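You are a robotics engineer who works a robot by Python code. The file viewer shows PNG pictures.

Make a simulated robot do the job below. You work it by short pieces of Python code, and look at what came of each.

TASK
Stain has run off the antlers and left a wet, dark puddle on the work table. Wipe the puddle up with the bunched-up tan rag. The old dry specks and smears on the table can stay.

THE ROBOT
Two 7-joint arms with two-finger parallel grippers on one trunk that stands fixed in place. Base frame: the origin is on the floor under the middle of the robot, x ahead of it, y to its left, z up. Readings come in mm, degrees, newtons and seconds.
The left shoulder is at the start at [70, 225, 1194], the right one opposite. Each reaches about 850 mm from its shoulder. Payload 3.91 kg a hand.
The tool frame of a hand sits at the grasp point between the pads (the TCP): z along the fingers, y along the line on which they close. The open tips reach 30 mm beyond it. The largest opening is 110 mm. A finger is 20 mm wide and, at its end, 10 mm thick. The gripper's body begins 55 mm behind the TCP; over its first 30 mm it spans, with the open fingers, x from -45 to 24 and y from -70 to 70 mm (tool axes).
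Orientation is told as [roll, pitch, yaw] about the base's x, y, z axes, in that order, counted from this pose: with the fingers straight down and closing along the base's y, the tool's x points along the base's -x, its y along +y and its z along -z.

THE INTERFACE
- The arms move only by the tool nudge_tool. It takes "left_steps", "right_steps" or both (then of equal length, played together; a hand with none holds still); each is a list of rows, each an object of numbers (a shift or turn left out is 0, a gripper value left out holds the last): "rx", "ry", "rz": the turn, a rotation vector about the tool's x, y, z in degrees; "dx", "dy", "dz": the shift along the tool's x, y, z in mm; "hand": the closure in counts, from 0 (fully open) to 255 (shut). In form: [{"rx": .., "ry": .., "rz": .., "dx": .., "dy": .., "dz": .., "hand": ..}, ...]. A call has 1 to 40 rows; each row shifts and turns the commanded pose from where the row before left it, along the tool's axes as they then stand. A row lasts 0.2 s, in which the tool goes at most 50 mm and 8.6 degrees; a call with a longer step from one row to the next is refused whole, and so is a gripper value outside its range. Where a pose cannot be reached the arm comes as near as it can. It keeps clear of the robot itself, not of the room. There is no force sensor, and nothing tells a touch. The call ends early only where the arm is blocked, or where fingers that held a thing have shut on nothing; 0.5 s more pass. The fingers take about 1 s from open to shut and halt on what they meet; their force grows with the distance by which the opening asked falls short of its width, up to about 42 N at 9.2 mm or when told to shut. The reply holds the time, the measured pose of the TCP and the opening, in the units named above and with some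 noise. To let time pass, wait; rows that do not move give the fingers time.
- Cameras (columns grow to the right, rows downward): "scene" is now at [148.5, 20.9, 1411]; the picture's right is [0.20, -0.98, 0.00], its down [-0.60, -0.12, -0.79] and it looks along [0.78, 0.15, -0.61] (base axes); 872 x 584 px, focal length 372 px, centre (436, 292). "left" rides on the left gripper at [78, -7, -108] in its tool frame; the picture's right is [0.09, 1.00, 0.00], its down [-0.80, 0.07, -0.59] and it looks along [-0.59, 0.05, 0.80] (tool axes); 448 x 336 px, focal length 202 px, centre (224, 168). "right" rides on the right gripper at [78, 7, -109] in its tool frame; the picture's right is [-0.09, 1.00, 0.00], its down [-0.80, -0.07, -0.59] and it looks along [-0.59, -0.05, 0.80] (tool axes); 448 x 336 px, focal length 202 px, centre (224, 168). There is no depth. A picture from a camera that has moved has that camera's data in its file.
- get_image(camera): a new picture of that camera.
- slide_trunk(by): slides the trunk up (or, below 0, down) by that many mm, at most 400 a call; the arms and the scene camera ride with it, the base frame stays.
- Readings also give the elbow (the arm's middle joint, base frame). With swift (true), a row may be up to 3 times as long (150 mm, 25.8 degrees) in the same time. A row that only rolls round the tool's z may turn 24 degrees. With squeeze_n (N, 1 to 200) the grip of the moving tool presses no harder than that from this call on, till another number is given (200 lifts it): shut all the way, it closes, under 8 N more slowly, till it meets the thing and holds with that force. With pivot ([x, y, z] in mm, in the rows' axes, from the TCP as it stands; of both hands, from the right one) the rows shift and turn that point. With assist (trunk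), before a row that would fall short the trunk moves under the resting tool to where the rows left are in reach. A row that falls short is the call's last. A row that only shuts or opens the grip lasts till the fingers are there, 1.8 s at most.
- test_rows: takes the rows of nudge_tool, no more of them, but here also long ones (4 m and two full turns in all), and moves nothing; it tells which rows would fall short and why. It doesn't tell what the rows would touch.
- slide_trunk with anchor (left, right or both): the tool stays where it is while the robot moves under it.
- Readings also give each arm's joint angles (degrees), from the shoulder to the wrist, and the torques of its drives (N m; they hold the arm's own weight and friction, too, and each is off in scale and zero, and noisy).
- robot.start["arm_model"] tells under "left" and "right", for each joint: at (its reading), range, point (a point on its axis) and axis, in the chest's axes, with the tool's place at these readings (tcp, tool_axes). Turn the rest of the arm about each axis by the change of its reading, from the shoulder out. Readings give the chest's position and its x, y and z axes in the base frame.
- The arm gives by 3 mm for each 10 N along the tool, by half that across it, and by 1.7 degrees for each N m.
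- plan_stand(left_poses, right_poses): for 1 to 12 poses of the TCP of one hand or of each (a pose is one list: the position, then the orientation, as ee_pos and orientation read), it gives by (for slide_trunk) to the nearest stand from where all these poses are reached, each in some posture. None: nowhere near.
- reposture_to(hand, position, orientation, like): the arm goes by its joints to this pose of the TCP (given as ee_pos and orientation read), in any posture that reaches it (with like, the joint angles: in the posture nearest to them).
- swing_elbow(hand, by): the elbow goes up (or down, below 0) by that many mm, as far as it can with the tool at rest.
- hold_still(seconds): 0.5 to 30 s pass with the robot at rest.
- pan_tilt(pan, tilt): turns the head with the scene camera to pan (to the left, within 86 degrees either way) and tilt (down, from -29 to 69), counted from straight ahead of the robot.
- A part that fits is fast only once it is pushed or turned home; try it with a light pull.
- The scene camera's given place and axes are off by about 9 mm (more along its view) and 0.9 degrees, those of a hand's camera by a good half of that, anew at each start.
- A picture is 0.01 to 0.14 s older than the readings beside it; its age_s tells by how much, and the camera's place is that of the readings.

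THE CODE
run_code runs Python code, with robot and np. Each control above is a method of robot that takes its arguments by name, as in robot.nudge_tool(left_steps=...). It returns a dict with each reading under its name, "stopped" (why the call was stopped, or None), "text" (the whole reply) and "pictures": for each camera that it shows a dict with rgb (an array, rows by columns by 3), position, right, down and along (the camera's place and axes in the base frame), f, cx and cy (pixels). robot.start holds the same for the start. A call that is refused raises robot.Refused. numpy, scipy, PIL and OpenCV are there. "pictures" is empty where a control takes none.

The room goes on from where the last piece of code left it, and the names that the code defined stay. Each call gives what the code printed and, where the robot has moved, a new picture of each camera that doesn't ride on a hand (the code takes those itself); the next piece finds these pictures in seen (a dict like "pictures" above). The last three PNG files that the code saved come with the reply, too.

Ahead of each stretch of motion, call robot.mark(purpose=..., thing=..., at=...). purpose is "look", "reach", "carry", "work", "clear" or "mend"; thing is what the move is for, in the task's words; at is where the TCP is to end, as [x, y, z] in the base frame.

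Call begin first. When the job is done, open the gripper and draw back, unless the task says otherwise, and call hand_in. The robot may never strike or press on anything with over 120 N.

Request:
begin()

```text
The code runs in /workdir/runs/start0.
t: 0.0
left_ee_pos: [324.7, 398.5, 1152.5]
left_orientation: [-0.1, 0.1, 0.0]
left_finger_gap: 109.9
left_joint angles: [17.5, 145.7, -6.6, 122.1, -69.0, 52.5, 119.9]
left_joint torques: [5.0, 8.09, 4.54, -6.67, 0.15, 0.05, -0.05]
left_elbow: [13.3, 395.0, 1434.8]
right_ee_pos: [374.7, -23.7, 1191.8]
right_orientation: [-0.1, 0.0, 0.0]
right_finger_gap: 110.1
right_joint angles: [145.3, 17.0, -102.6, 102.9, -83.7, 52.2, 172.8]
right_joint torques: [16.4, 2.91, 5.89, -6.02, -0.13, 0.05, -0.04]
right_elbow: [240.0, -294.2, 1431.0]
trunk travel left (down, up): [-689.0, 251.0]
chest position: [2.6, 1.1, 1194.6]
chest axes: [[1.0, 0.0, -0.0027], [0.0, 1.0, -0.0013], [0.0027, 0.0013, 1.0]]
head pan, tilt: [11.3, 37.6]
at 0 s; pictures: scene
```

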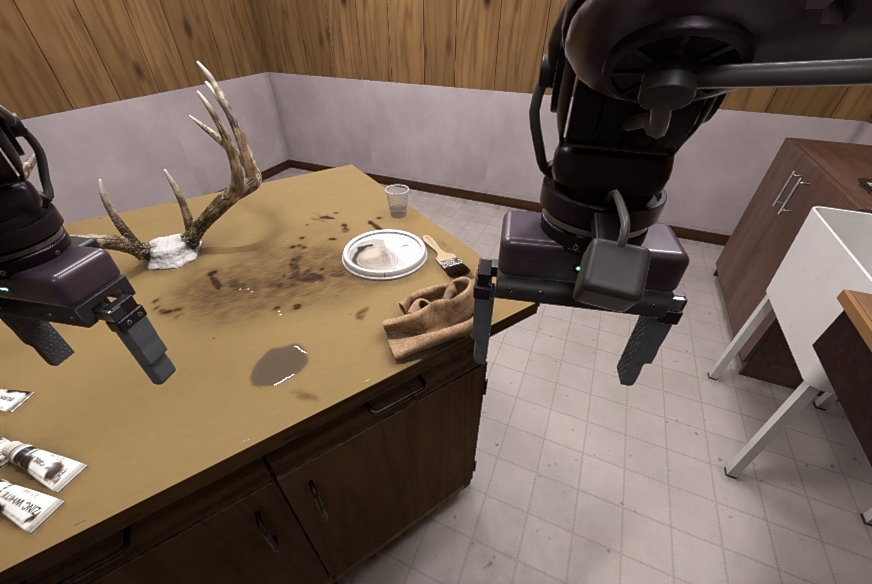

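```python
from PIL import Image
import json
s=robot.start
print({k:v for k,v in s.items() if k not in('pictures','text')})
P={}
for c in ['scene','left','right']:
    r=robot.get_image(camera=c)
    p=r['pictures'][c];P[c]=p
    print(c,{k:v for k,v in p.items() if k!='rgb'})
    im=Image.fromarray(p['rgb'])
    im=im.resize((im.width*2,im.height*2),Image.LANCZOS)
    im.save(c+'0.png')
```

```text
{'stopped': None, 't': 0.0, 'left_ee_pos': [324.7, 398.5, 1152.5], 'left_orientation': [-0.1, 0.1, 0.0], 'left_finger_gap': 109.9, 'left_joint angles': [17.5, 145.7, -6.6, 122.1, -69.0, 52.5, 119.9], 'left_joint torques': [5.0, 8.09, 4.54, -6.67, 0.15, 0.05, -0.05], 'left_elbow': [13.3, 395.0, 1434.8], 'right_ee_pos': [374.7, -23.7, 1191.8], 'right_orientation': [-0.1, 0.0, 0.0], 'right_finger_gap': 110.1, 'right_joint angles': [145.3, 17.0, -102.6, 102.9, -83.7, 52.2, 172.8], 'right_joint torques': [16.4, 2.91, 5.89, -6.02, -0.13, 0.05, -0.04], 'right_elbow': [240.0, -294.2, 1431.0], 'trunk travel left (down, up)': [-689.0, 251.0], 'chest position': [2.6, 1.1, 1194.6], 'chest axes': [[1.0, 0.0, -0.0027], [0.0, 1.0, -0.0013], [0.0027, 0.0013, 1.0]], 'head pan, tilt': [11.3, 37.6], 'arm_model': {'left': {'at': [17.51, 145.75, -6.55, 122.08, -68.96, 52.53, 119.95], 'range': [[-66.0, 170.0], [-23.0, 147.0], [-147.0, 147.0], [2.0, 144.0], [-84.0, 84.0], [-115.0, 115.0], [-172.0, 172.0]], 'point': [[66.8, 153.4, 0.6], [66.8, 223.4, 0.7], [44.3, 274.0, 71.6], [10.9, 393.8, 242.0], [288.2, 342.0, 196.6], [318.1, 393.7, 151.2], [318.3, 393.7, 96.2]], 'axis': [[0.0, -1.0, -0.0013], [0.9529, -0.0004, 0.3033], [0.2507, -0.5618, -0.7884], [0.0609, 0.8219, -0.5663], [-0.3007, -0.5259, -0.7956], [-0.8665, 0.4992, -0.0026], [-0.0039, -0.0016, 1.0]], 'slides': [False, False, False, False, False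, False, False], 'tcp': [318.8, 394.0, -38.8], 'tool_axes': [[-1.0, 0.0, -0.0039], [0.0, 1.0, 0.0016], [0.0039, 0.0016, -1.0]]}, 'right': {'at': [145.3, 17.01, -102.56, 102.86, -83.69, 52.19, 172.76], 'range': [[-66.0, 170.0], [-23.0, 147.0], [-147.0, 147.0], [2.0, 144.0], [-84.0, 84.0], [-115.0, 115.0], [-172.0, 172.0]], 'point': [[66.8, -156.6, 0.2], [66.8, -226.6, 0.1], [115.6, -253.0, 70.9], [236.4, -296.0, 238.5], [308.8, -19.7, 235.9], [367.8, -27.1, 190.1], [368.0, -27.0, 135.1]], 'axis': [[0.0, -1.0, -0.0013], [0.8236, 0.0008, -0.5672], [0.5423, -0.2937, 0.7872], [-0.7678, 0.2071, 0.6063], [0.6046, -0.0786, 0.7926], [0.1261, 0.992, 0.0022], [0.0044, 0.0017, -1.0]], 'slides': [False, False, False, False, False, False, False], 'tcp': [368.6, -26.7, 0.1], 'tool_axes': [[-1.0, 0.0, -0.0044], [0.0, 1.0, 0.0017], [0.0044, 0.0017, -1.0]]}}}
scene {'position': array([ 148.5,   20.9, 1411. ]), 'right': array([ 1.961e-01, -9.806e-01,  8.000e-04]), 'down': array([-0.6003, -0.1207, -0.7906]), 'along': array([ 0.7753,  0.1546, -0.6123]), 'f': 371.9, 'cx': 436.0, 'cy': 292.0, 'age_s': 0.05}
left {'position': array([ 246.9,  390.4, 1259.4]), 'right': array([-8.830e-02,  9.961e-01, -3.000e-04]), 'down': array([0.8018, 0.0713, 0.5933]), 'along': array([ 0.5909,  0.052 , -0.805 ]), 'f': 201.7, 'cx': 224.0, 'cy': 168.0, 'age_s': 0.047}
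right {'position': array([ 296.4,  -15.6, 1299.6]), 'right': array([ 0.0864,  0.9962, -0.0017]), 'down': array([ 0.8016, -0.0684,  0.5939]), 'along': array([ 0.5915, -0.0528, -0.8046]), 'f': 201.7, 'cx': 224.0, 'cy': 168.0, 'age_s': 0.052}
at 0 s; pictures: scene0.png, left0.png, right0.png
```

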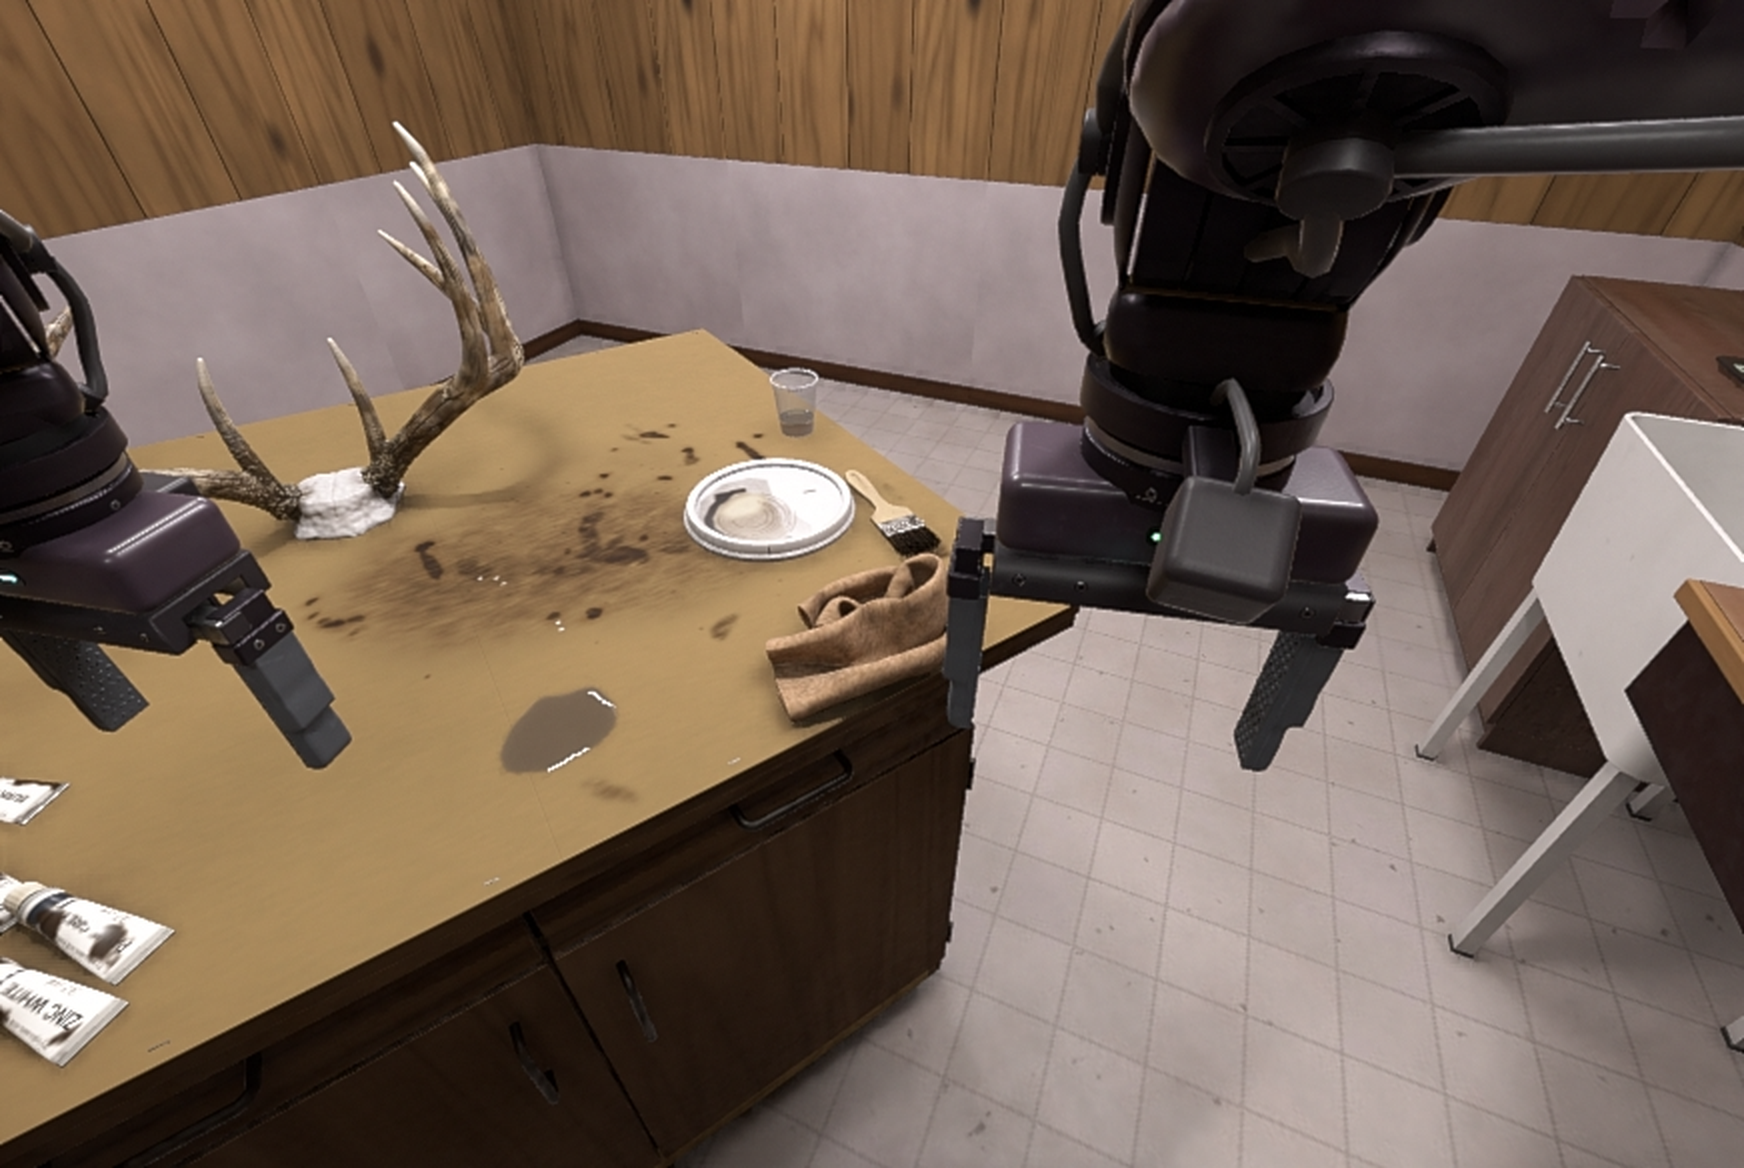

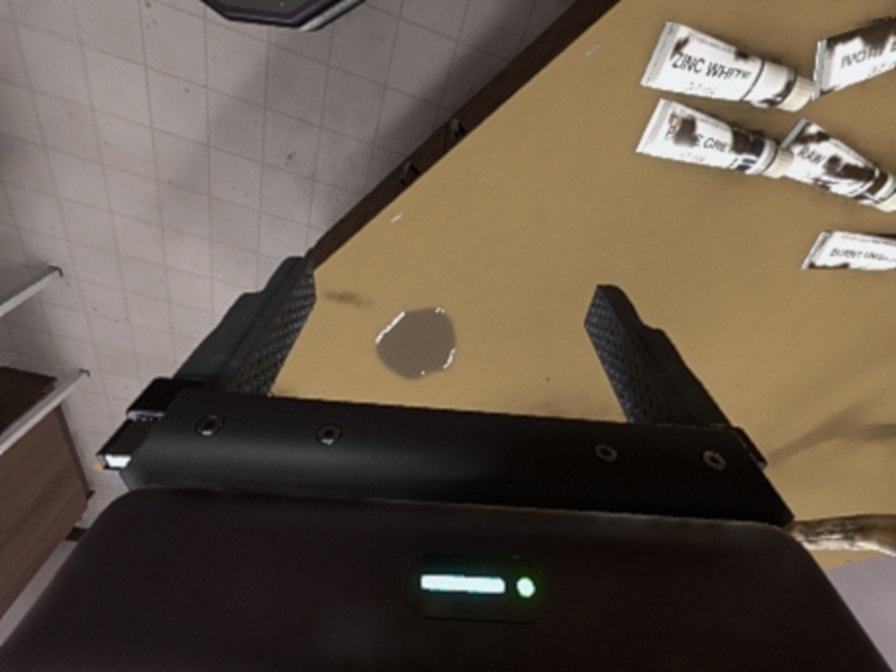

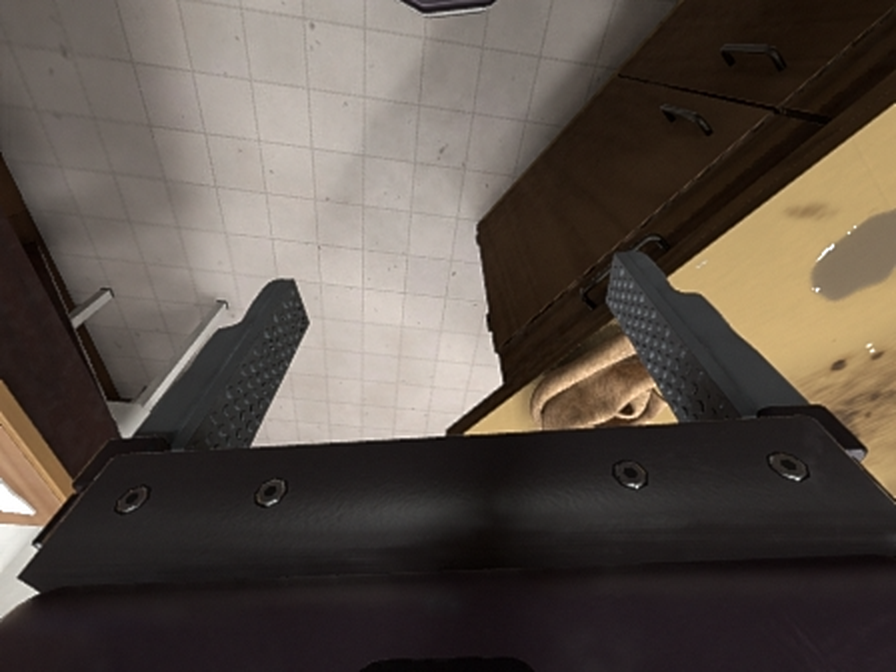

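```python
def ray(p,u,v):
    d=np.array(p['along'])+np.array(p['right'])*(u-p['cx'])/p['f']+np.array(p['down'])*(v-p['cy'])/p['f']
    return np.array(p['position'],float),d/np.linalg.norm(d)
def tri(obs):
    A=np.zeros((3,3));b=np.zeros(3);R=[]
    for p,u,v in obs:
        o,d=ray(p,u,v);M=np.eye(3)-np.outer(d,d);A+=M;b+=M@o;R.append((o,M))
    x=np.linalg.solve(A,b)
    return x.round(1),[round(float(np.linalg.norm(M@(x-o))),1) for o,M in R]
def onz(p,u,v,z):
    o,d=ray(p,u,v);return o+d*(z-o[2])/d[2]
def proj(p,X):
    d=np.array(X,float)-p['position'];z=d@p['along']
    return np.stack([p['cx']+p['f']*(d@p['right'])/z,p['cy']+p['f']*(d@p['down'])/z],-1)
S,L,R_=P['scene'],P['left'],P['right']
for n,o in dict(smear=[(S,610,791),(L,345,298),(R_,810,210)],smear2=[(L,345,298),(R_,810,210)],pud=[(S,559,730),(L,416,342)],
  t1=[(S,174,931),(L,637,152)],t2=[(S,115,983),(L,661,99)],t3=[(S,128,1003),(L,640,84)],t4=[(S,60,1065),(L,667,22)],t5=[(S,69,785),(L,802,268)],
  dot=[(S,428,677),(L,548,379)],st=[(S,491,881),(L,396,218)],st2=[(S,733,761),(R_,701,264)],sp=[(S,594,613),(R_,839,364)]).items():
    print(n,tri([(p,u/2,v/2) for p,u,v in o]))
def crop(p,box,k,name):
    im=Image.fromarray(p['rgb']).crop(box);im.resize((im.width*k,im.height*k),Image.BICUBIC).save(name)
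crop(S,(360,240,520,390),7,'a.png')
crop(S,(220,280,380,420),7,'b.png')
```

```text
smear (array([459.6, 304.5, 922.3]), [11.1, 4.1, 8.0])
smear2 (array([454.6, 309.5, 926.2]), [0.5, 0.5])
pud (array([524.3, 378.8, 903.2]), [3.6, 3.6])
t1 (array([309.9, 553.6, 897.7]), [1.3, 1.3])
t2 (array([271.4, 556.1, 901.3]), [1.9, 1.9])
t3 (array([263.2, 537.1, 899.8]), [1.8, 1.8])
t4 (array([225.5, 541.5, 901.5]), [1.6, 1.6])
t5 (array([399.8, 759.9, 893.5]), [0.0, 0.0])
dot (array([564.2, 538.7, 901.7]), [1.3, 1.3])
st (array([384.2, 354.4, 901.8]), [2.7, 2.7])
st2 (array([472.1, 189. , 978.3]), [1.5, 1.5])
sp (array([607.2, 370.2, 975.2]), [0.7, 0.7])
at 0 s; pictures: a.png, b.png
```

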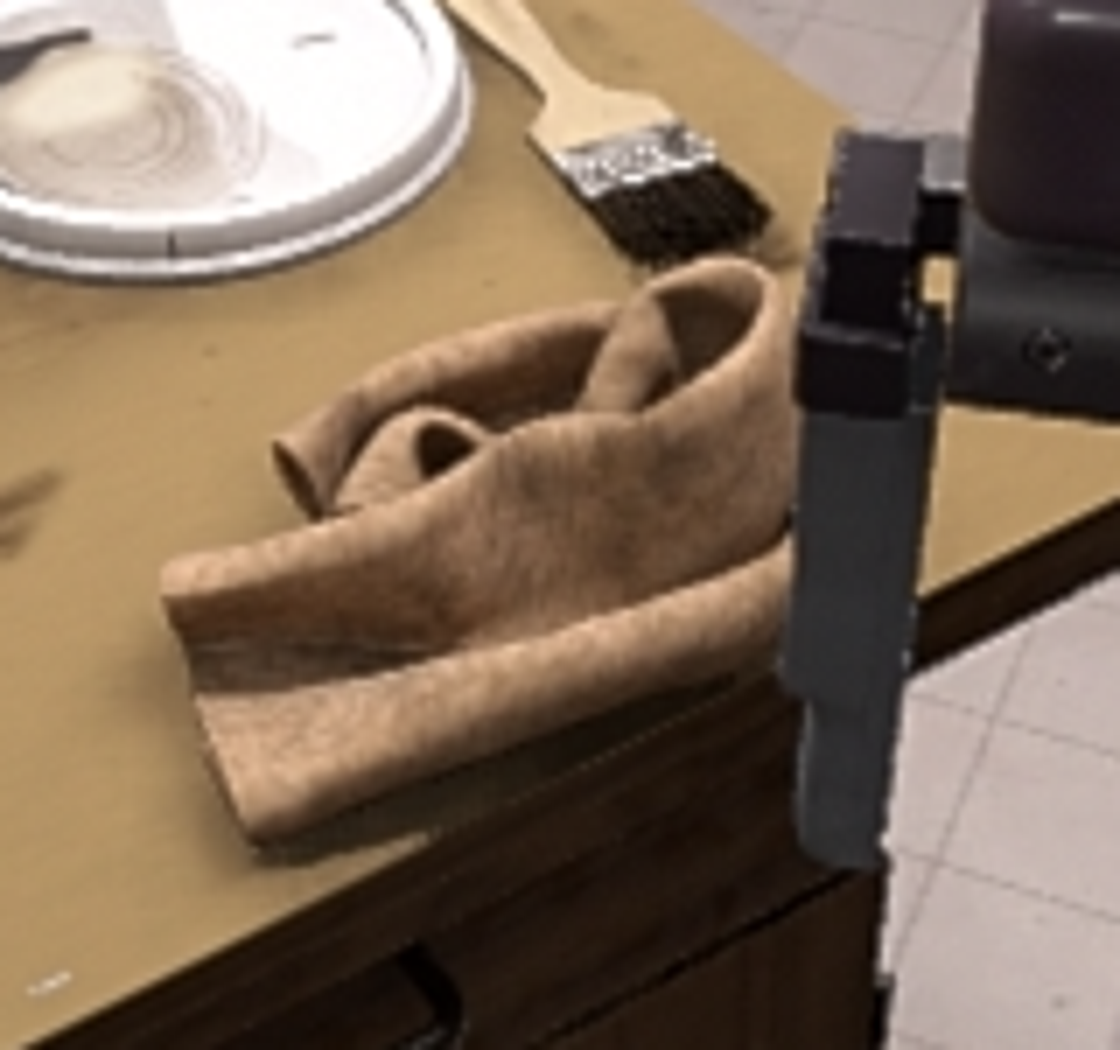

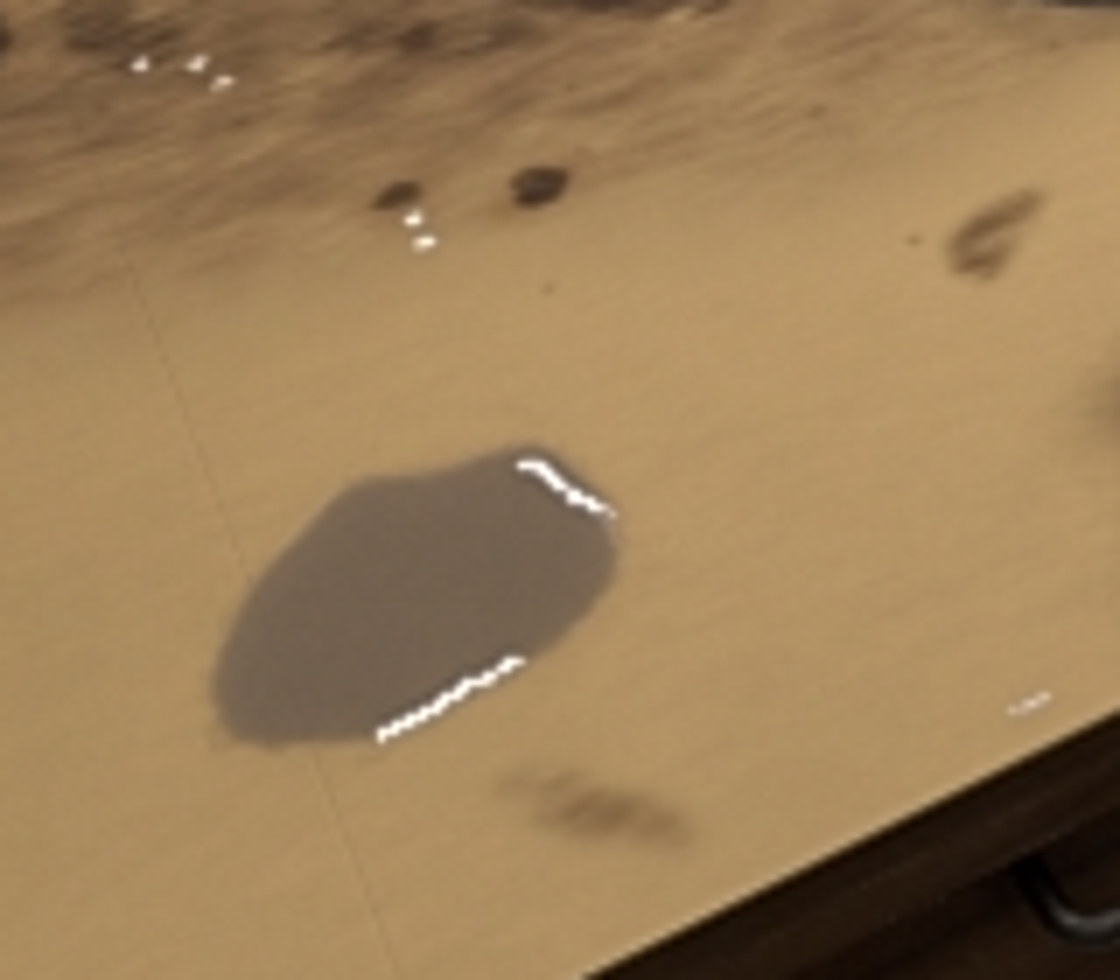

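```python
import cv2
def ortho(p,z,x0=300,x1=950,y0=-100,y1=650,k=1.4,name=None):
    xs=x1-np.arange(int((x1-x0)*k))/k; ys=y1-np.arange(int((y1-y0)*k))/k
    X,Y=np.meshgrid(xs,ys,indexing='ij')
    uv=proj(p,np.stack([X,Y,np.full_like(X,z)],-1)).astype(np.float32)
    im=cv2.remap(p['rgb'],uv[...,0],uv[...,1],cv2.INTER_CUBIC)
    if name:
        im2=im.copy()
        for x in range(int(np.ceil(x0/50)*50),x1,50):
            r=int((x1-x)*k);cv2.line(im2,(0,r),(im.shape[1],r),(0,255,255),1);cv2.putText(im2,str(x),(0,r-2),0,.45,(255,255,255),1)
        for y in range(int(np.ceil(y0/50)*50),y1,50):
            c=int((y1-y)*k);cv2.line(im2,(c,0),(c,im.shape[0]),(0,255,255),1);cv2.putText(im2,str(y),(c+2,12),0,.45,(255,255,255),1)
        Image.fromarray(cv2.addWeighted(im,.5,im2,.5,0)).save(name)
    return im
ortho(S,912,name='a.png');ortho(R_,912,name='b.png');ortho(L,912,name='c.png');
```

```text
at 0 s; pictures: a.png, b.png, c.png
```

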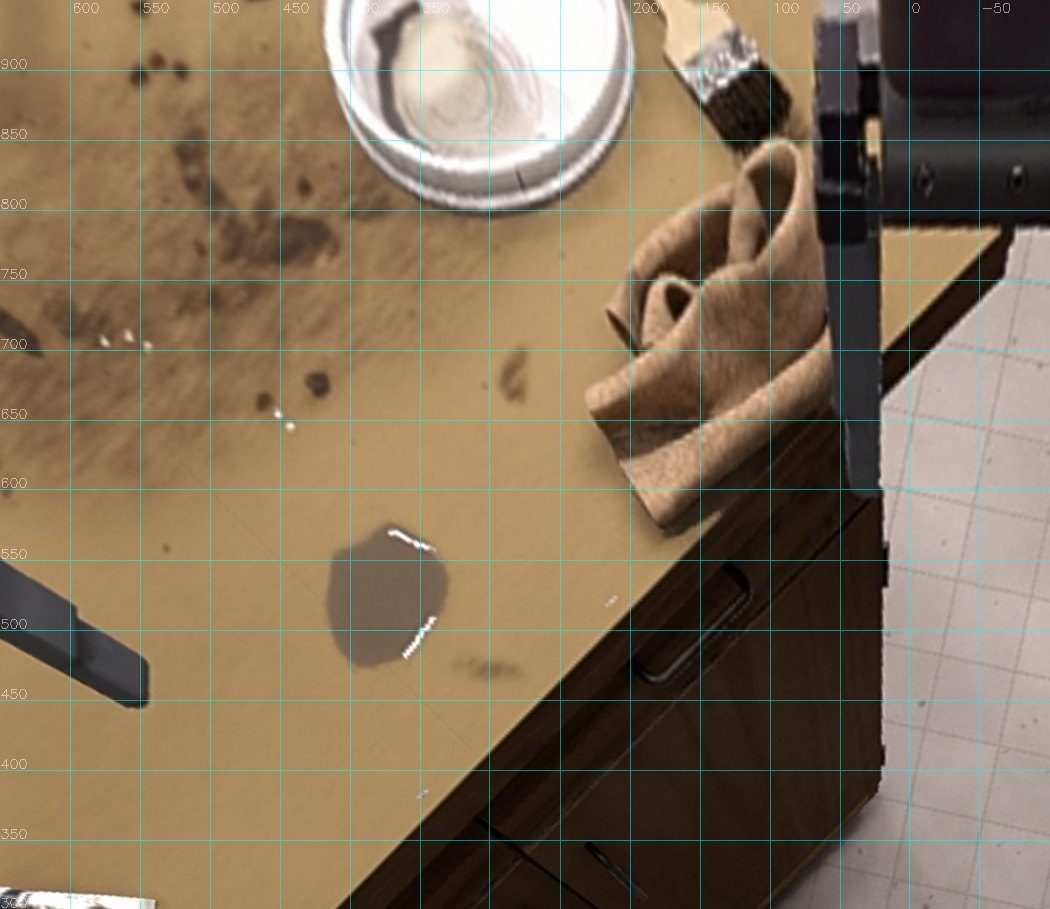

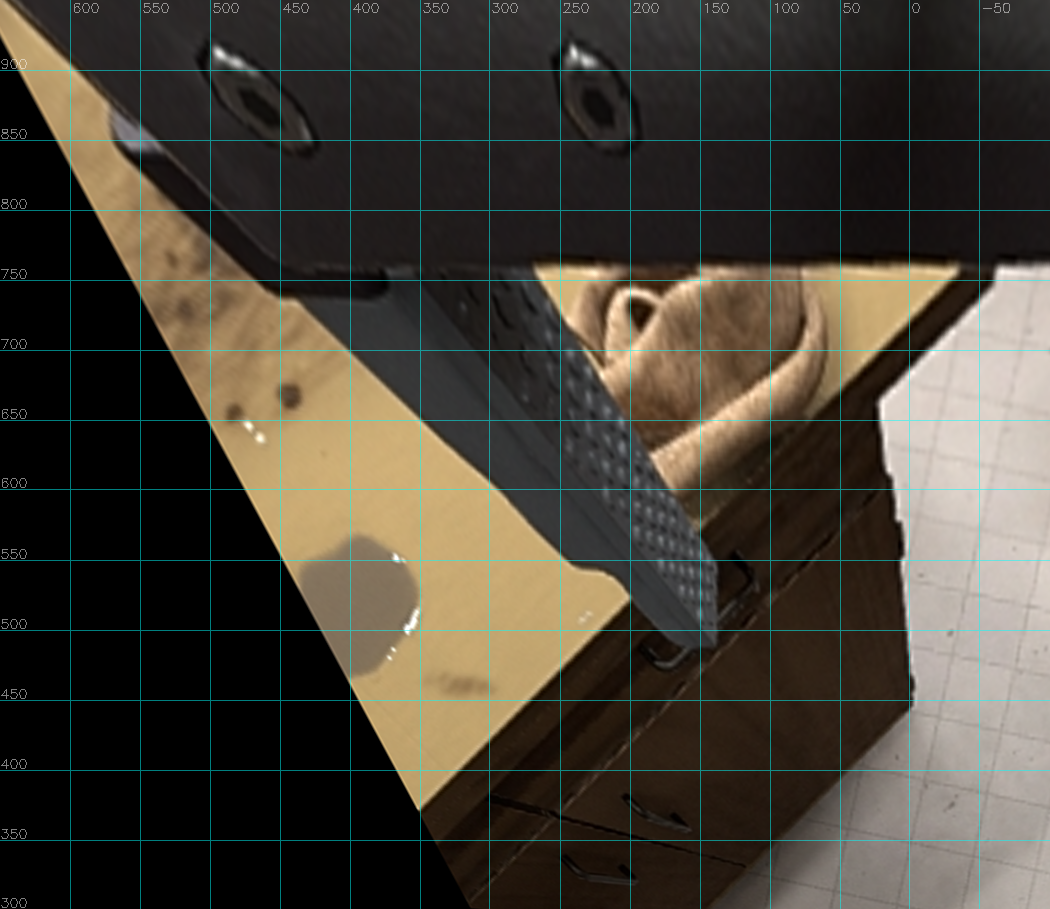

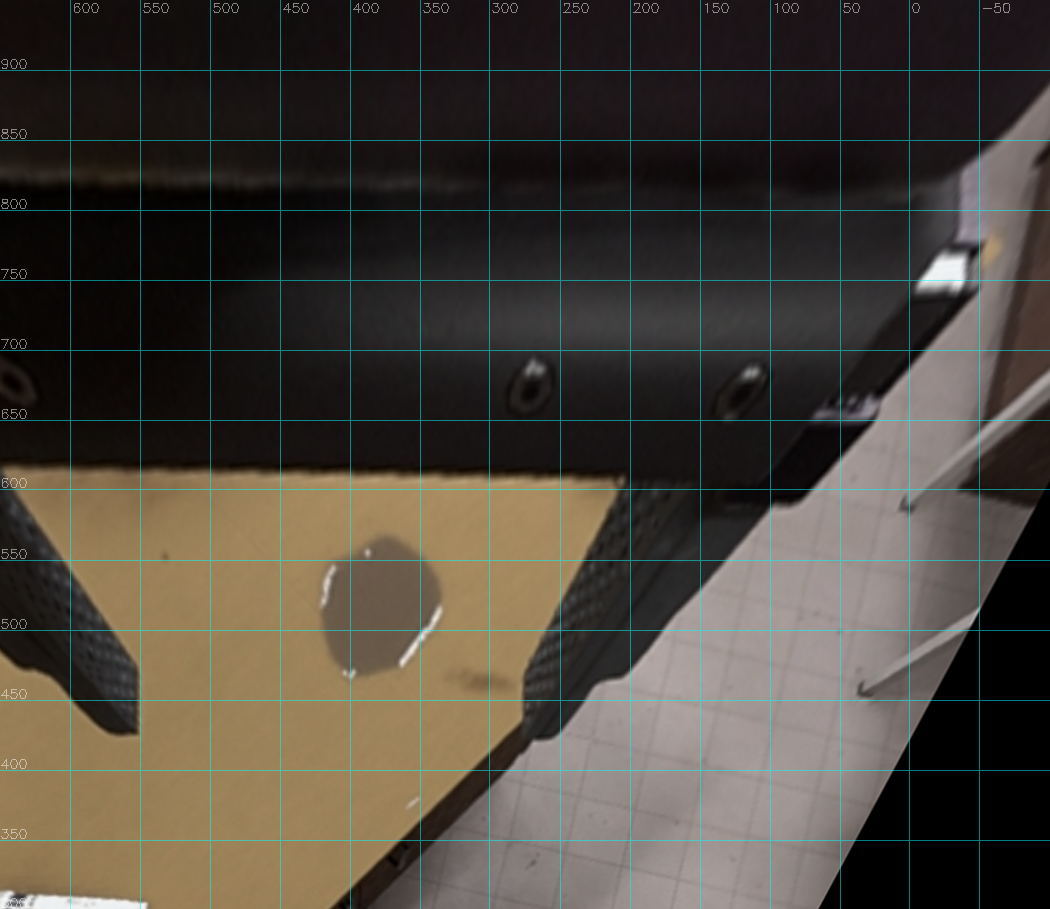

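```python
from scipy.spatial.transform import Rotation as Rot, Slerp
R0=np.diag([-1.,1,-1])
def Rm(o): return Rot.from_euler('xyz',o,degrees=True).as_matrix()@R0
cmd=dict(p=np.array(s['left_ee_pos']),R=Rm(s['left_orientation']))
def rows_from(poses,p=None,R=None):
    p=cmd['p'] if p is None else p; R=cmd['R'] if R is None else R
    rows=[]
    for q in poses:
        p2,R2=np.array(q[0],float),q[1]
        d=R.T@(p2-p); rv=Rot.from_matrix(R.T@R2).as_rotvec(degrees=True)
        row=dict(dx=float(d[0]),dy=float(d[1]),dz=float(d[2]),rx=float(rv[0]),ry=float(rv[1]),rz=float(rv[2]))
        if len(q)>2 and q[2] is not None: row['hand']=q[2]
        rows.append(row);p,R=p2,R2
    return rows
def line(p1,o1,step=35,ang=7,p0=None,R0_=None,hand=None,n=None):
    p0=cmd['p'] if p0 is None else np.array(p0,float); Ra=cmd['R'] if R0_ is None else R0_
    p1=np.array(p1,float);Rb=Rm(o1)
    rv=Rot.from_matrix(Ra.T@Rb).as_rotvec()
    n=n or max(1,int(np.ceil(max(np.linalg.norm(p1-p0)/step,np.degrees(np.linalg.norm(rv))/ang))))
    return [(p0+(p1-p0)*t,Ra@Rot.from_rotvec(rv*t).as_matrix(),hand) for t in np.arange(1,n+1)/n]
LOG=[]
def go(poses,**kw):
    r=robot.nudge_tool(left_steps=rows_from(poses),**kw)
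    cmd['p']=np.array(poses[-1][0],float);cmd['R']=poses[-1][1]
    LOG.append(r)
    print('stopped',r['stopped'],'t',r['t'],'cmd',cmd['p'].round(1))
    print({k:v for k,v in r.items() if k.startswith('left') or k.startswith('chest p')},list(r['pictures']))
    if r['stopped']: print(r['text'])
    return r
def snap(c,name=None,k=2):
    p=robot.get_image(camera=c)['pictures'][c]
    if name:
        im=Image.fromarray(p['rgb']);im.resize((im.width*k,im.height*k),Image.LANCZOS).save(name)
    return p
W=[((520,290,1125),Rm([0,0,-35])),((635,185,1075),Rm([0,0,-53])),((670,150,1020),Rm([0,0,-53])),((670,150,955),Rm([0,0,-53])),((670,150,1030),Rm([0,0,-53])),((520,380,960),Rm([0,0,-53])),((460,450,960),Rm([0,0,-53]))]
print(robot.test_rows(left_steps=rows_from(W))['text'])
print(onz(S,175,265,920))
```

```text
left hand would fall short: row 2, 3, 4, 5, 6 (row 2: joint 2, 5 at its end (1 is at the shoulder); short by 144.0 mm and 16.0 degrees; another posture of the arm reaches the last pose; with assist the robot looks for a place from which the rows are in reach)
[750.6958516  773.62378542 920.        ]
at 0 s; pictures: scene
```

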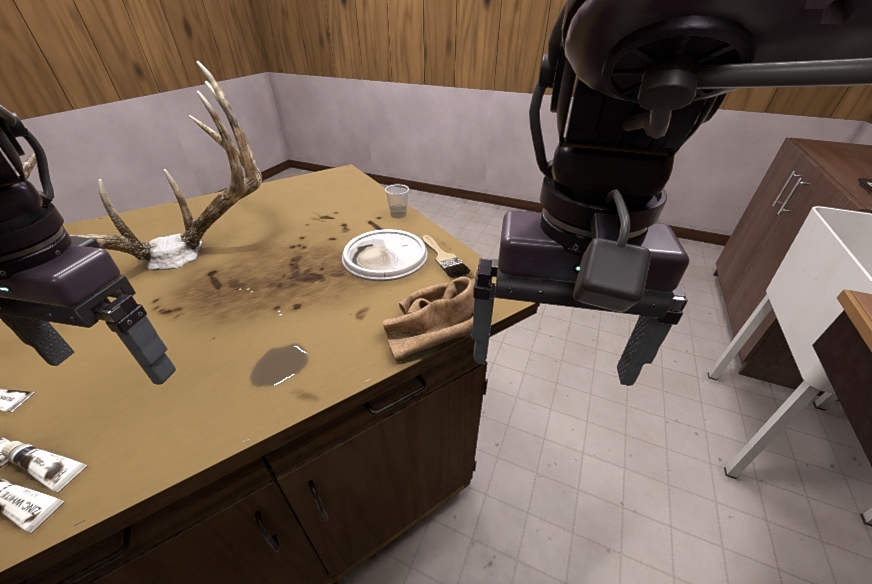

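```python
from scipy.optimize import least_squares
AM=s['arm_model'];CH=np.array(s['chest position']);CA=np.array(s['chest axes']).T
def fk(q,arm='left',dz=0,full=False):
    m=AM[arm];R=np.eye(3);t=np.zeros(3);pts=[]
    for i in range(7):
        a=np.array(m['axis'][i]);a=a/np.linalg.norm(a);c=np.array(m['point'][i])
        pts.append(CH+[0,0,dz]+CA@(R@c+t))
        Ri=Rot.from_rotvec(a*np.radians(q[i]-m['at'][i])).as_matrix()
        t=t+R@(c-Ri@c);R=R@Ri
    p=CH+[0,0,dz]+CA@(R@np.array(m['tcp'])+t);Rt=CA@R@np.array(m['tool_axes']).T
    return (p,Rt,np.array(pts)) if full else (p,Rt)
def ik(p,R,q0,arm='left',dz=0,w=0.02):
    rg=np.array(AM[arm]['range'])
    def f(q):
        a,b=fk(q,arm,dz);return np.r_[a-p,5*Rot.from_matrix(R.T@b).as_rotvec(degrees=True),w*(q-q0)]
    r=least_squares(f,np.clip(q0,rg[:,0]+.1,rg[:,1]-.1),bounds=(rg[:,0],rg[:,1]),max_nfev=60)
    return r.x,np.linalg.norm(r.fun[:6])
q0=np.array(s['left_joint angles']);print(fk(q0,full=True))
rng=np.random.default_rng(0)
for arm in ['left','right']:
  rg=np.array(AM[arm]['range'])
  for p,R in [W[3],W[5]]:
    print(arm,p)
    for i in range(12):
        q,e=ik(np.array(p),R,rng.uniform(rg[:,0],rg[:,1]),arm)
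        if e<3: print(q.round(0),round(e,1),fk(q,arm,full=True)[2][3].round(0))
print(robot.plan_stand(left_poses=[[670,150,955,0,0,-53],[635,185,1075,0,0,-53],[520,380,955,0,0,-53]])['text'])
print(robot.plan_stand(right_poses=[[670,150,955,0,0,-53],[520,380,955,0,0,-20]])['text'])
```

```text
(array([ 321.04921394,  395.21158609, 1153.9924135 ]), array([[-1.00001124e+00,  9.55935978e-05,  1.40356480e-04],
       [ 8.58351497e-05,  1.00000212e+00, -6.25181751e-05],
       [-1.40362004e-04, -6.25050035e-05, -1.00001336e+00]]), array([[  69.40162   ,  154.50078   , 1194.82022   ],
       [  69.40189157,  224.50091   , 1194.82922   ],
       [  47.11900041,  275.25791873, 1265.68586362],
       [  14.24139657,  395.4440791 , 1435.91622166],
       [ 291.38659845,  343.60050803, 1389.62416976],
       [ 321.06346963,  395.22747338, 1343.9947917 ],
       [ 321.0567582 ,  395.13602364, 1288.99425755]]))
left (670, 150, 955)
[ 104.   -3. -147.   35.  -62.   54.   81.] 0.0 [ 364.  198. 1250.]
[ 101.  -10.  147.   29.   69.   53. -167.] 0.2 [ 364.  184. 1236.]
[  99.   -5. -144.   25.  -72.   53.   71.] 0.2 [ 366.  185. 1228.]
[ 86.  -0. -11.   2. -77. -79.  24.] 0.1 [ 370.  220. 1191.]
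[  85.  -14.   10.    2.   77.  -79. -116.] 0.0 [ 362.  155. 1191.]
[ 104.   -3. -147.   35.  -62.   54.   82.] 0.1 [ 364.  199. 1250.]
left (520, 380, 960)
[-44. 142.  17.  90. -49.  34.  79.] 0.0 [ 250.  404. 1354.]
[101. -19. 101.  82.  84.  12. 154.] 0.0 [ 355.  146. 1249.]
[101. -19. 101.  82.  84.  12. 154.] 0.0 [ 355.  146. 1249.]
[ 129.   46. -147.   87.  -65.   27.   71.] 0.0 [ 247.  434. 1317.]
[131.  -2. 147.  93.  33.  39. 128.] 0.0 [ 306.  225. 1380.]
right (670, 150, 955)
right (520, 380, 960)
by: 0.0
by: None
at 0 s; pictures: scene
```

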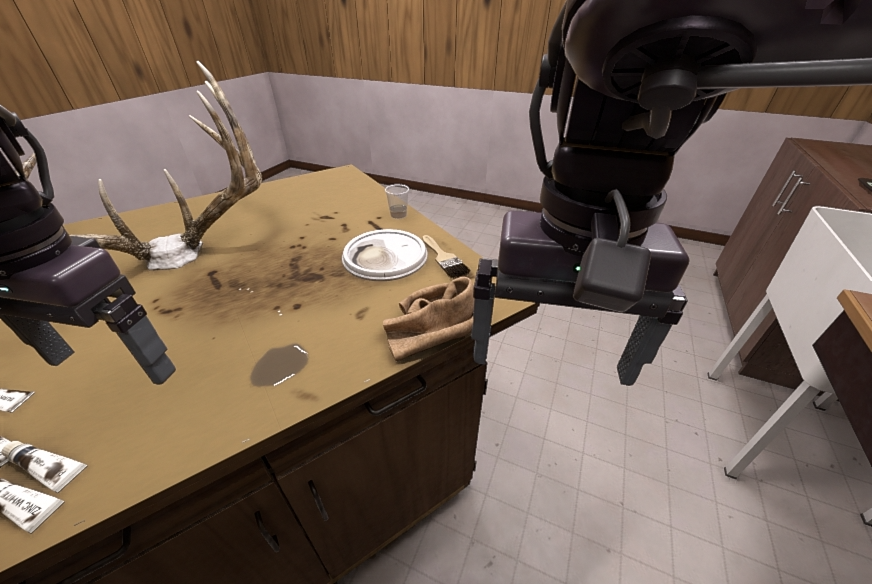

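```python
for tgt,o in [((520,290,1110),[0,0,-35]),((560,260,1100),[0,0,-45]),((560,260,1090),[0,-10,-45])]:
    q,e=ik(np.array(tgt),Rm(o),np.array([125,20,-125,70,-70,50,80.]))
    print(tgt,q.round(0),round(e,1))
    for t in np.linspace(0,1,9):
        p,R,pts=fk(q0+(q-q0)*t,full=True);print('  ',p.round(0),R[:,2].round(2),'elbow',pts[3].round(0),'wrist',pts[5].round(0))
qq=q
for p,R in W[1:]:
    qq,e=ik(np.array(p),R,qq);print(p,qq.round(0),round(e,1))
print(onz(L,400,266,1000),onz(L,446,266,1000),onz(S,70,236,1000),onz(S,130,247,950))
```

```text
(520, 290, 1110) [ 139.   37. -134.   86.  -83.   38.   91.] 0.0
   [ 321.  395. 1154.] [ 0. -0. -1.] elbow [  14.  395. 1436.] wrist [ 321.  395. 1344.]
   [ 321.  427. 1135.] [ 0.15 -0.25 -0.96] elbow [ -20.  452. 1369.] wrist [ 293.  476. 1316.]
   [ 338.  427. 1097.] [ 0.22 -0.48 -0.85] elbow [ -18.  494. 1295.] wrist [ 295.  517. 1258.]
   [ 371.  394. 1060.] [ 0.2  -0.64 -0.74] elbow [  20.  519. 1233.] wrist [ 333.  515. 1201.]
   [ 409.  340. 1037.] [ 0.1  -0.72 -0.68] elbow [  83.  525. 1199.] wrist [ 390.  477. 1167.]
   [ 441.  285. 1029.] [-0.03 -0.7  -0.71] elbow [ 153.  513. 1201.] wrist [ 446.  418. 1164.]
   [ 466.  251. 1033.] [-0.12 -0.57 -0.82] elbow [ 212.  485. 1238.] wrist [ 488.  358. 1188.]
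   [ 493.  252. 1054.] [-0.11 -0.32 -0.94] elbow [ 245.  444. 1301.] wrist [ 513.  313. 1233.]
   [ 520.  290. 1110.] [-0. -0. -1.] elbow [ 244.  392. 1373.] wrist [ 520.  290. 1300.]
(560, 260, 1100) [ 133.   28. -135.   76.  -80.   41.   82.] 0.0
   [ 321.  395. 1154.] [ 0. -0. -1.] elbow [  14.  395. 1436.] wrist [ 321.  395. 1344.]
   [ 327.  428. 1133.] [ 0.15 -0.28 -0.95] elbow [ -16.  456. 1366.] wrist [ 297.  481. 1313.]
   [ 349.  427. 1092.] [ 0.22 -0.51 -0.83] elbow [  -8.  499. 1290.] wrist [ 306.  525. 1249.]
   [ 387.  390. 1051.] [ 0.19 -0.68 -0.7 ] elbow [  37.  522. 1226.] wrist [ 350.  520. 1184.]
   [ 428.  330. 1024.] [ 0.08 -0.77 -0.64] elbow [ 106.  523. 1192.] wrist [ 414.  476. 1145.]
   [ 462.  269. 1012.] [-0.07 -0.74 -0.67] elbow [ 182.  503. 1196.] wrist [ 475.  409. 1140.]
   [ 491.  230. 1014.] [-0.16 -0.59 -0.79] elbow [ 244.  466. 1235.] wrist [ 521.  342. 1164.]
   [ 523.  227. 1036.] [-0.14 -0.34 -0.93] elbow [ 278.  414. 1299.] wrist [ 549.  291. 1213.]
   [ 560.  260. 1100.] [-0. -0. -1.] elbow [ 277.  351. 1372.] wrist [ 560.  260. 1290.]
(560, 260, 1090) [ 134.   39. -130.   86.  -72.   34.   88.] 0.0
   [ 321.  395. 1154.] [ 0. -0. -1.] elbow [  14.  395. 1436.] wrist [ 321.  395. 1344.]
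   [ 326.  428. 1136.] [ 0.16 -0.24 -0.96] elbow [ -19.  451. 1372.] wrist [ 295.  474. 1318.]
   [ 347.  430. 1100.] [ 0.26 -0.45 -0.85] elbow [ -18.  492. 1300.] wrist [ 298.  516. 1263.]
   [ 384.  401. 1064.] [ 0.26 -0.61 -0.75] elbow [  17.  517. 1238.] wrist [ 334.  518. 1206.]
   [ 427.  349. 1040.] [ 0.19 -0.71 -0.68] elbow [  76.  525. 1201.] wrist [ 391.  484. 1170.]
   [ 465.  291. 1030.] [ 0.09 -0.71 -0.7 ] elbow [ 145.  515. 1197.] wrist [ 448.  427. 1162.]
   [ 496.  248. 1030.] [ 0.01 -0.62 -0.79] elbow [ 206.  490. 1227.] wrist [ 494.  365. 1180.]
   [ 526.  235. 1046.] [ 0.02 -0.41 -0.91] elbow [ 245.  452. 1283.] wrist [ 523.  314. 1218.]
   [ 560.  260. 1090.] [ 0.12 -0.12 -0.98] elbow [ 253.  403. 1352.] wrist [ 537.  283. 1277.]
(635, 185, 1075) [ 124.    5. -147.   53.  -67.   58.   79.] 0.0
(670, 150, 1020) [ 107.   -5. -147.   28.  -74.   59.   71.] 4.0
(670, 150, 955) [ 100.   -5. -144.   27.  -70.   53.   73.] 0.0
(670, 150, 1030) [ 108.   -5. -147.   29.  -75.   59.   70.] 5.4
(520, 380, 960) [ 129.   46. -147.   87.  -65.   27.   71.] 0.0
(460, 450, 960) [ 136.   64. -147.   92.  -75.   18.   58.] 0.0
[ 700.18781767  869.979761   1000.        ] [ 690.02510777  983.88379593 1000.        ] [ 708.13245568  967.46907793 1000.        ] [760.36640721 890.72477243 950.        ]
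at 0 s; pictures: none, as the robot has not moved
```

```python
tgt=[530,285,1110];o=[0,-8,-40]
q,e=ik(np.array(tgt),Rm(o),np.array([135,35,-135,80,-70,40,85.]));print(q,e)
robot.mark(purpose='reach',thing='bunched-up tan rag',at=[665,155,960])
r=robot.reposture_to(hand='left',position=tgt,orientation=o,like=[float(x) for x in q])
print(r['text'])
cmd['p']=np.array(tgt,float);cmd['R']=Rm(o)
L1=snap('left','a.png',3);S1=snap('scene');R1=snap('right','b.png')
```

```text
[ 141.63319478   41.83413192 -135.03963686   90.81287103  -74.6264484
   35.8676016    91.50788438] 0.0032704340680598347
t: 4.8
left_ee_pos: [532.4, 286.3, 1108.9]
left_orientation: [-0.3, -7.9, -40.2]
left_finger_gap: 109.9
left_joint angles: [140.1, 43.5, -131.2, 90.8, -78.0, 34.1, 90.4]
left_joint torques: [14.72, -4.7, 7.08, -4.94, 0.47, 0.11, -0.09]
left_elbow: [229.6, 421.5, 1360.1]
right_ee_pos: [374.8, -23.5, 1192.0]
right_orientation: [-0.1, 0.1, 0.0]
right_finger_gap: 110.1
right_joint angles: [145.5, 16.9, -102.4, 102.9, -83.9, 52.4, 172.8]
right_joint torques: [16.38, 3.36, 5.85, -5.83, -0.11, -0.04, -0.05]
right_elbow: [240.0, -294.2, 1431.0]
trunk travel left (down, up): [-689.0, 251.0]
chest position: [5.0, 0.9, 1193.9]
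chest axes: [[1.0, 0.0, -0.0038], [0.0, 1.0, -0.0012], [0.0038, 0.0012, 1.0]]
head pan, tilt: [11.3, 37.6]
at 5 s; pictures: scene, a.png, b.png
```

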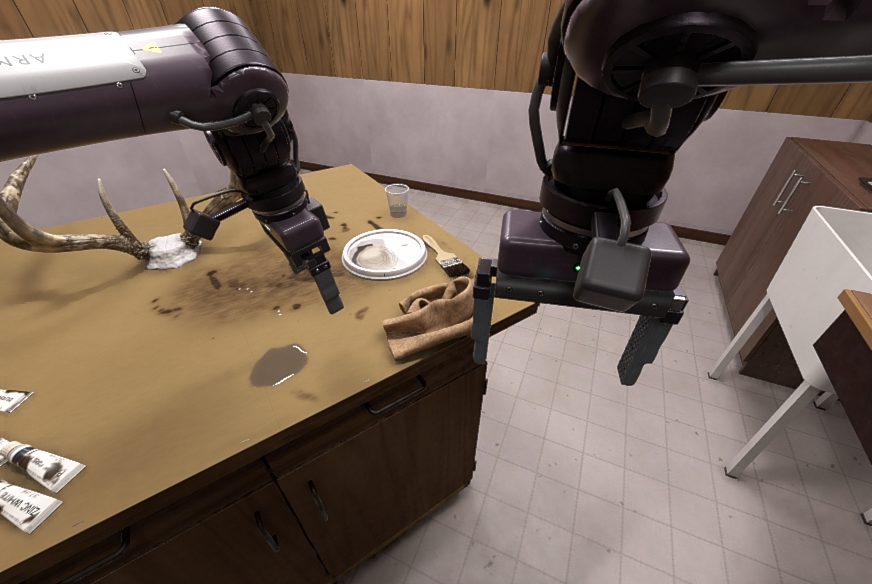

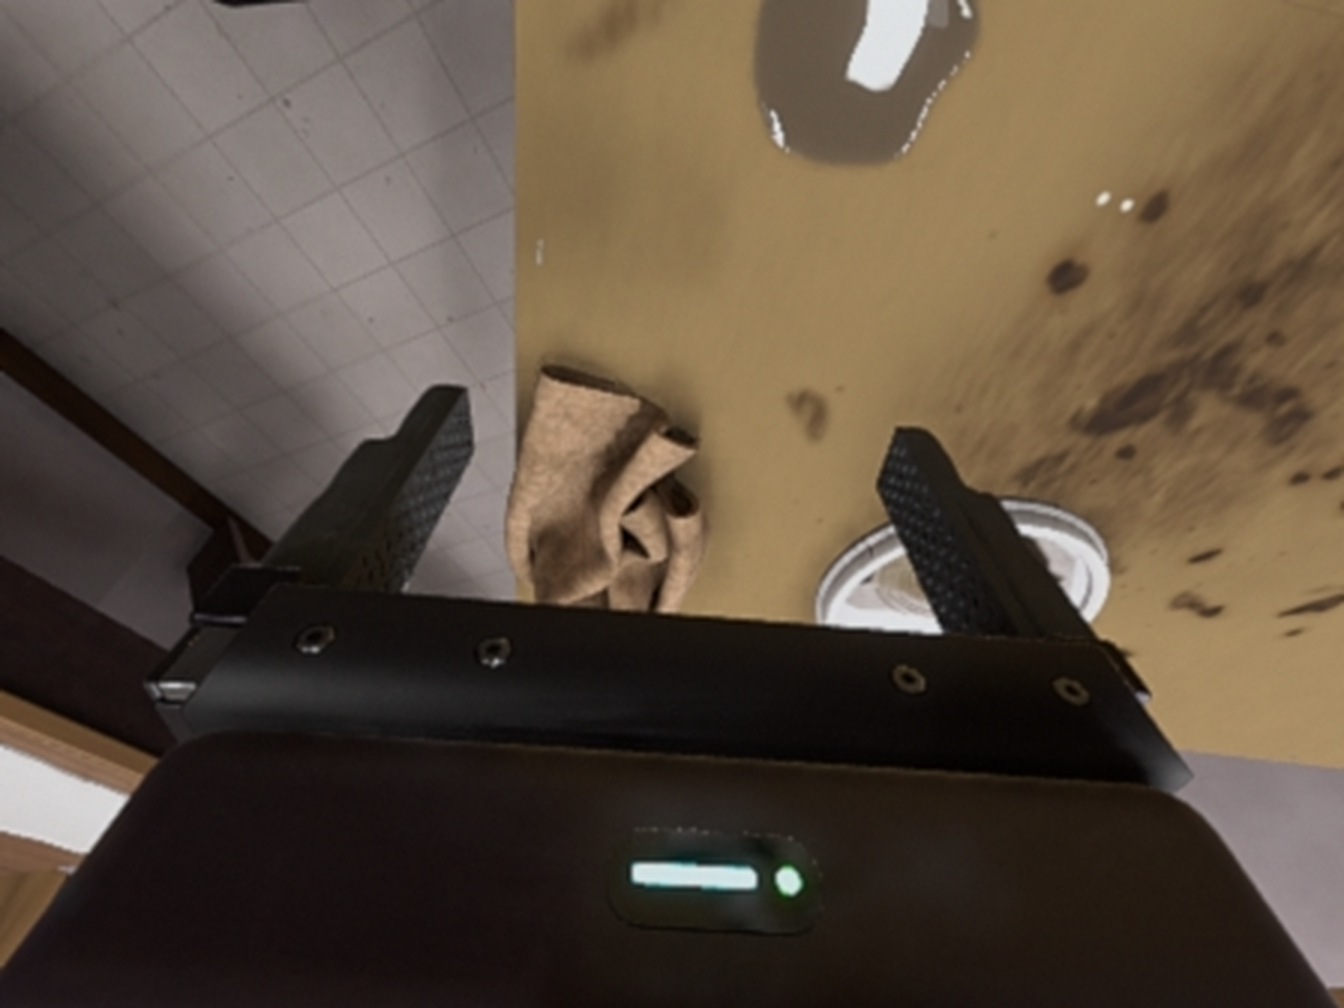

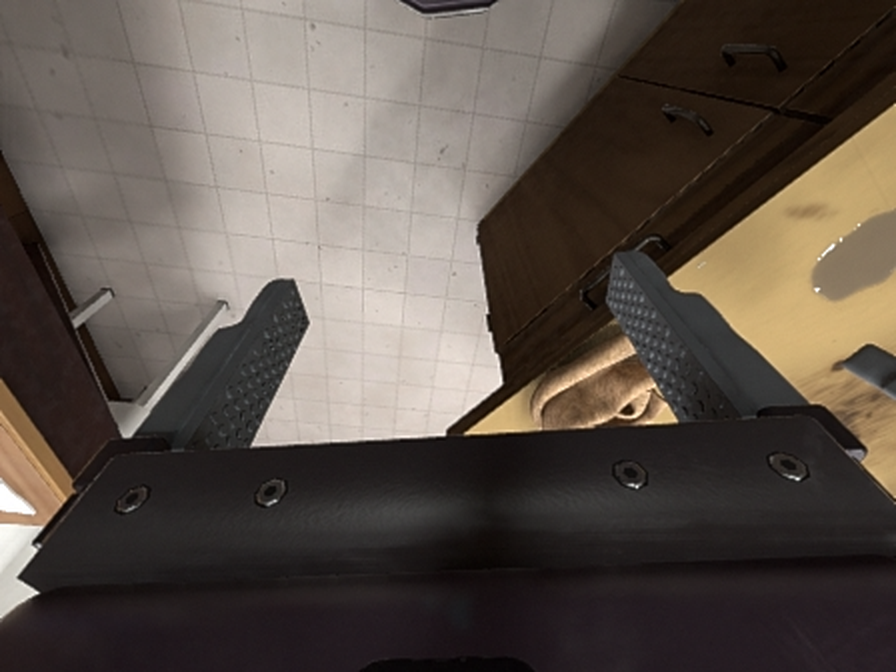

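```python
def A(u,v): return (360+u/7,240+v/7)   # crop a of scene
def B(u,v): return (220+u/7,280+v/7)
obs={
 'speck':[('S',)+B(539,186),('R',839/2,364/2),('L1',1067/3,276/3)],
 'speck2':[('S',)+B(397,195),('L1',1154/3,207/3)],
 'w1':[('S',)+B(413,218),('L1',1127/3,205/3)],
 'w2':[('S',)+B(424,242),('L1',1103/3,198/3)],
 'tiny':[('S',)+B(547,289),('L1',993/3,234/3)],
 'tiny2':[('S',)+B(913,240),('L1',840/3,388/3)],
 'st2':[('S',)+B(1030,704),('R',701/2,264/2),('L1',540/3,251/3)],
 'smear':[('S',)+B(610,812),('L',345/2,298/2),('R',810/2,210/2),('L1',608/3,28/3)],
 'dot':[('S',428/2,677/2),('L',548/2,379/2)],
 'st':[('S',491/2,881/2),('L',396/2,218/2)],
 'sp3':[('S',644/2,538/2),('L1',1126/3,452/3)],
}
free={'t1':[('S',174/2,931/2),('L',637/2,152/2)],'t2':[('S',115/2,983/2),('L',661/2,99/2)],'t3':[('S',64,1003/2),('L',320,42)],'t4':[('S',30,1065/2),('L',667/2,11)],'t5':[('S',69/2,785/2),('L',401,134)]}
V={'S':(S,'scene'),'L':(L,'left'),'R':(R_,'right'),'L1':(L1,'left')}
def corr(p,c):
    M=np.array([p['right'],p['down'],p['along']]).T
    M2=M@Rot.from_rotvec(np.radians(c[:3])).as_matrix()
    q=dict(p);q['position']=p['position']+M@c[3:];q['right'],q['down'],q['along']=M2.T
    return q
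CI={'scene':0,'left':1,'right':2}
def ba(obs,free,sig=0.6):
    names=list(obs);fn=list(free)
    x0=np.r_[np.zeros(18),920,np.concatenate([onz(V[obs[n][0][0]][0],*obs[n][0][1:],920)[:2] for n in names]),np.concatenate([onz(V[free[n][0][0]][0],*free[n][0][1:],920) for n in fn])]
    pr=np.r_[[.52]*3,4,4,7,([.3]*3+[2.5,2.5,4])*2]
    def f(x):
        C={k:corr(p,x[6*CI[c]:6*CI[c]+6]) for k,(p,c) in V.items()}
        r=[x[:18]/pr]
        for i,n in enumerate(names):
            X=np.r_[x[19+2*i:21+2*i],x[18]]
            for k,u,v in obs[n]: r.append((proj(C[k],X)-[u,v])/(sig*(3 if 'smear' in n else 1)))
        b=19+2*len(names)
        for i,n in enumerate(fn):
            for k,u,v in free[n]: r.append((proj(C[k],x[b+3*i:b+3*i+3])-[u,v])/sig)
        return np.concatenate(r)
    r=least_squares(f,x0);cov=np.linalg.inv(r.jac.T@r.jac)
    print('z',r.x[18],np.sqrt(cov[18,18]),'rms',np.sqrt(np.mean(r.fun[18:]**2)),'max',abs(r.fun[18:]).max());print(r.x[:18].reshape(3,6).round(2))
    return r.x
X=ba(obs,free)
def cc(p,c): return corr(p,X[6*CI[c]:6*CI[c]+6])
crop(L1,(155,110,255,210),10,'a.png')
ortho(cc(L1,'left'),X[18],450,850,0,450,2.2,'b.png');
ortho(cc(S,'scene'),X[18],450,850,0,450,2.2,'c.png');
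```

```text
z 917.8688300347154 4.13818087184272 rms 0.31190532556208794 max 1.1106128962783324
[[-0.28 -0.17  0.56 -6.34  2.08 -1.95]
 [ 0.07  0.01 -0.36 -0.92  0.07 -7.56]
 [-0.12 -0.42  0.03 -3.06  0.09  4.71]]
at 5 s; pictures: a.png, b.png, c.png
```

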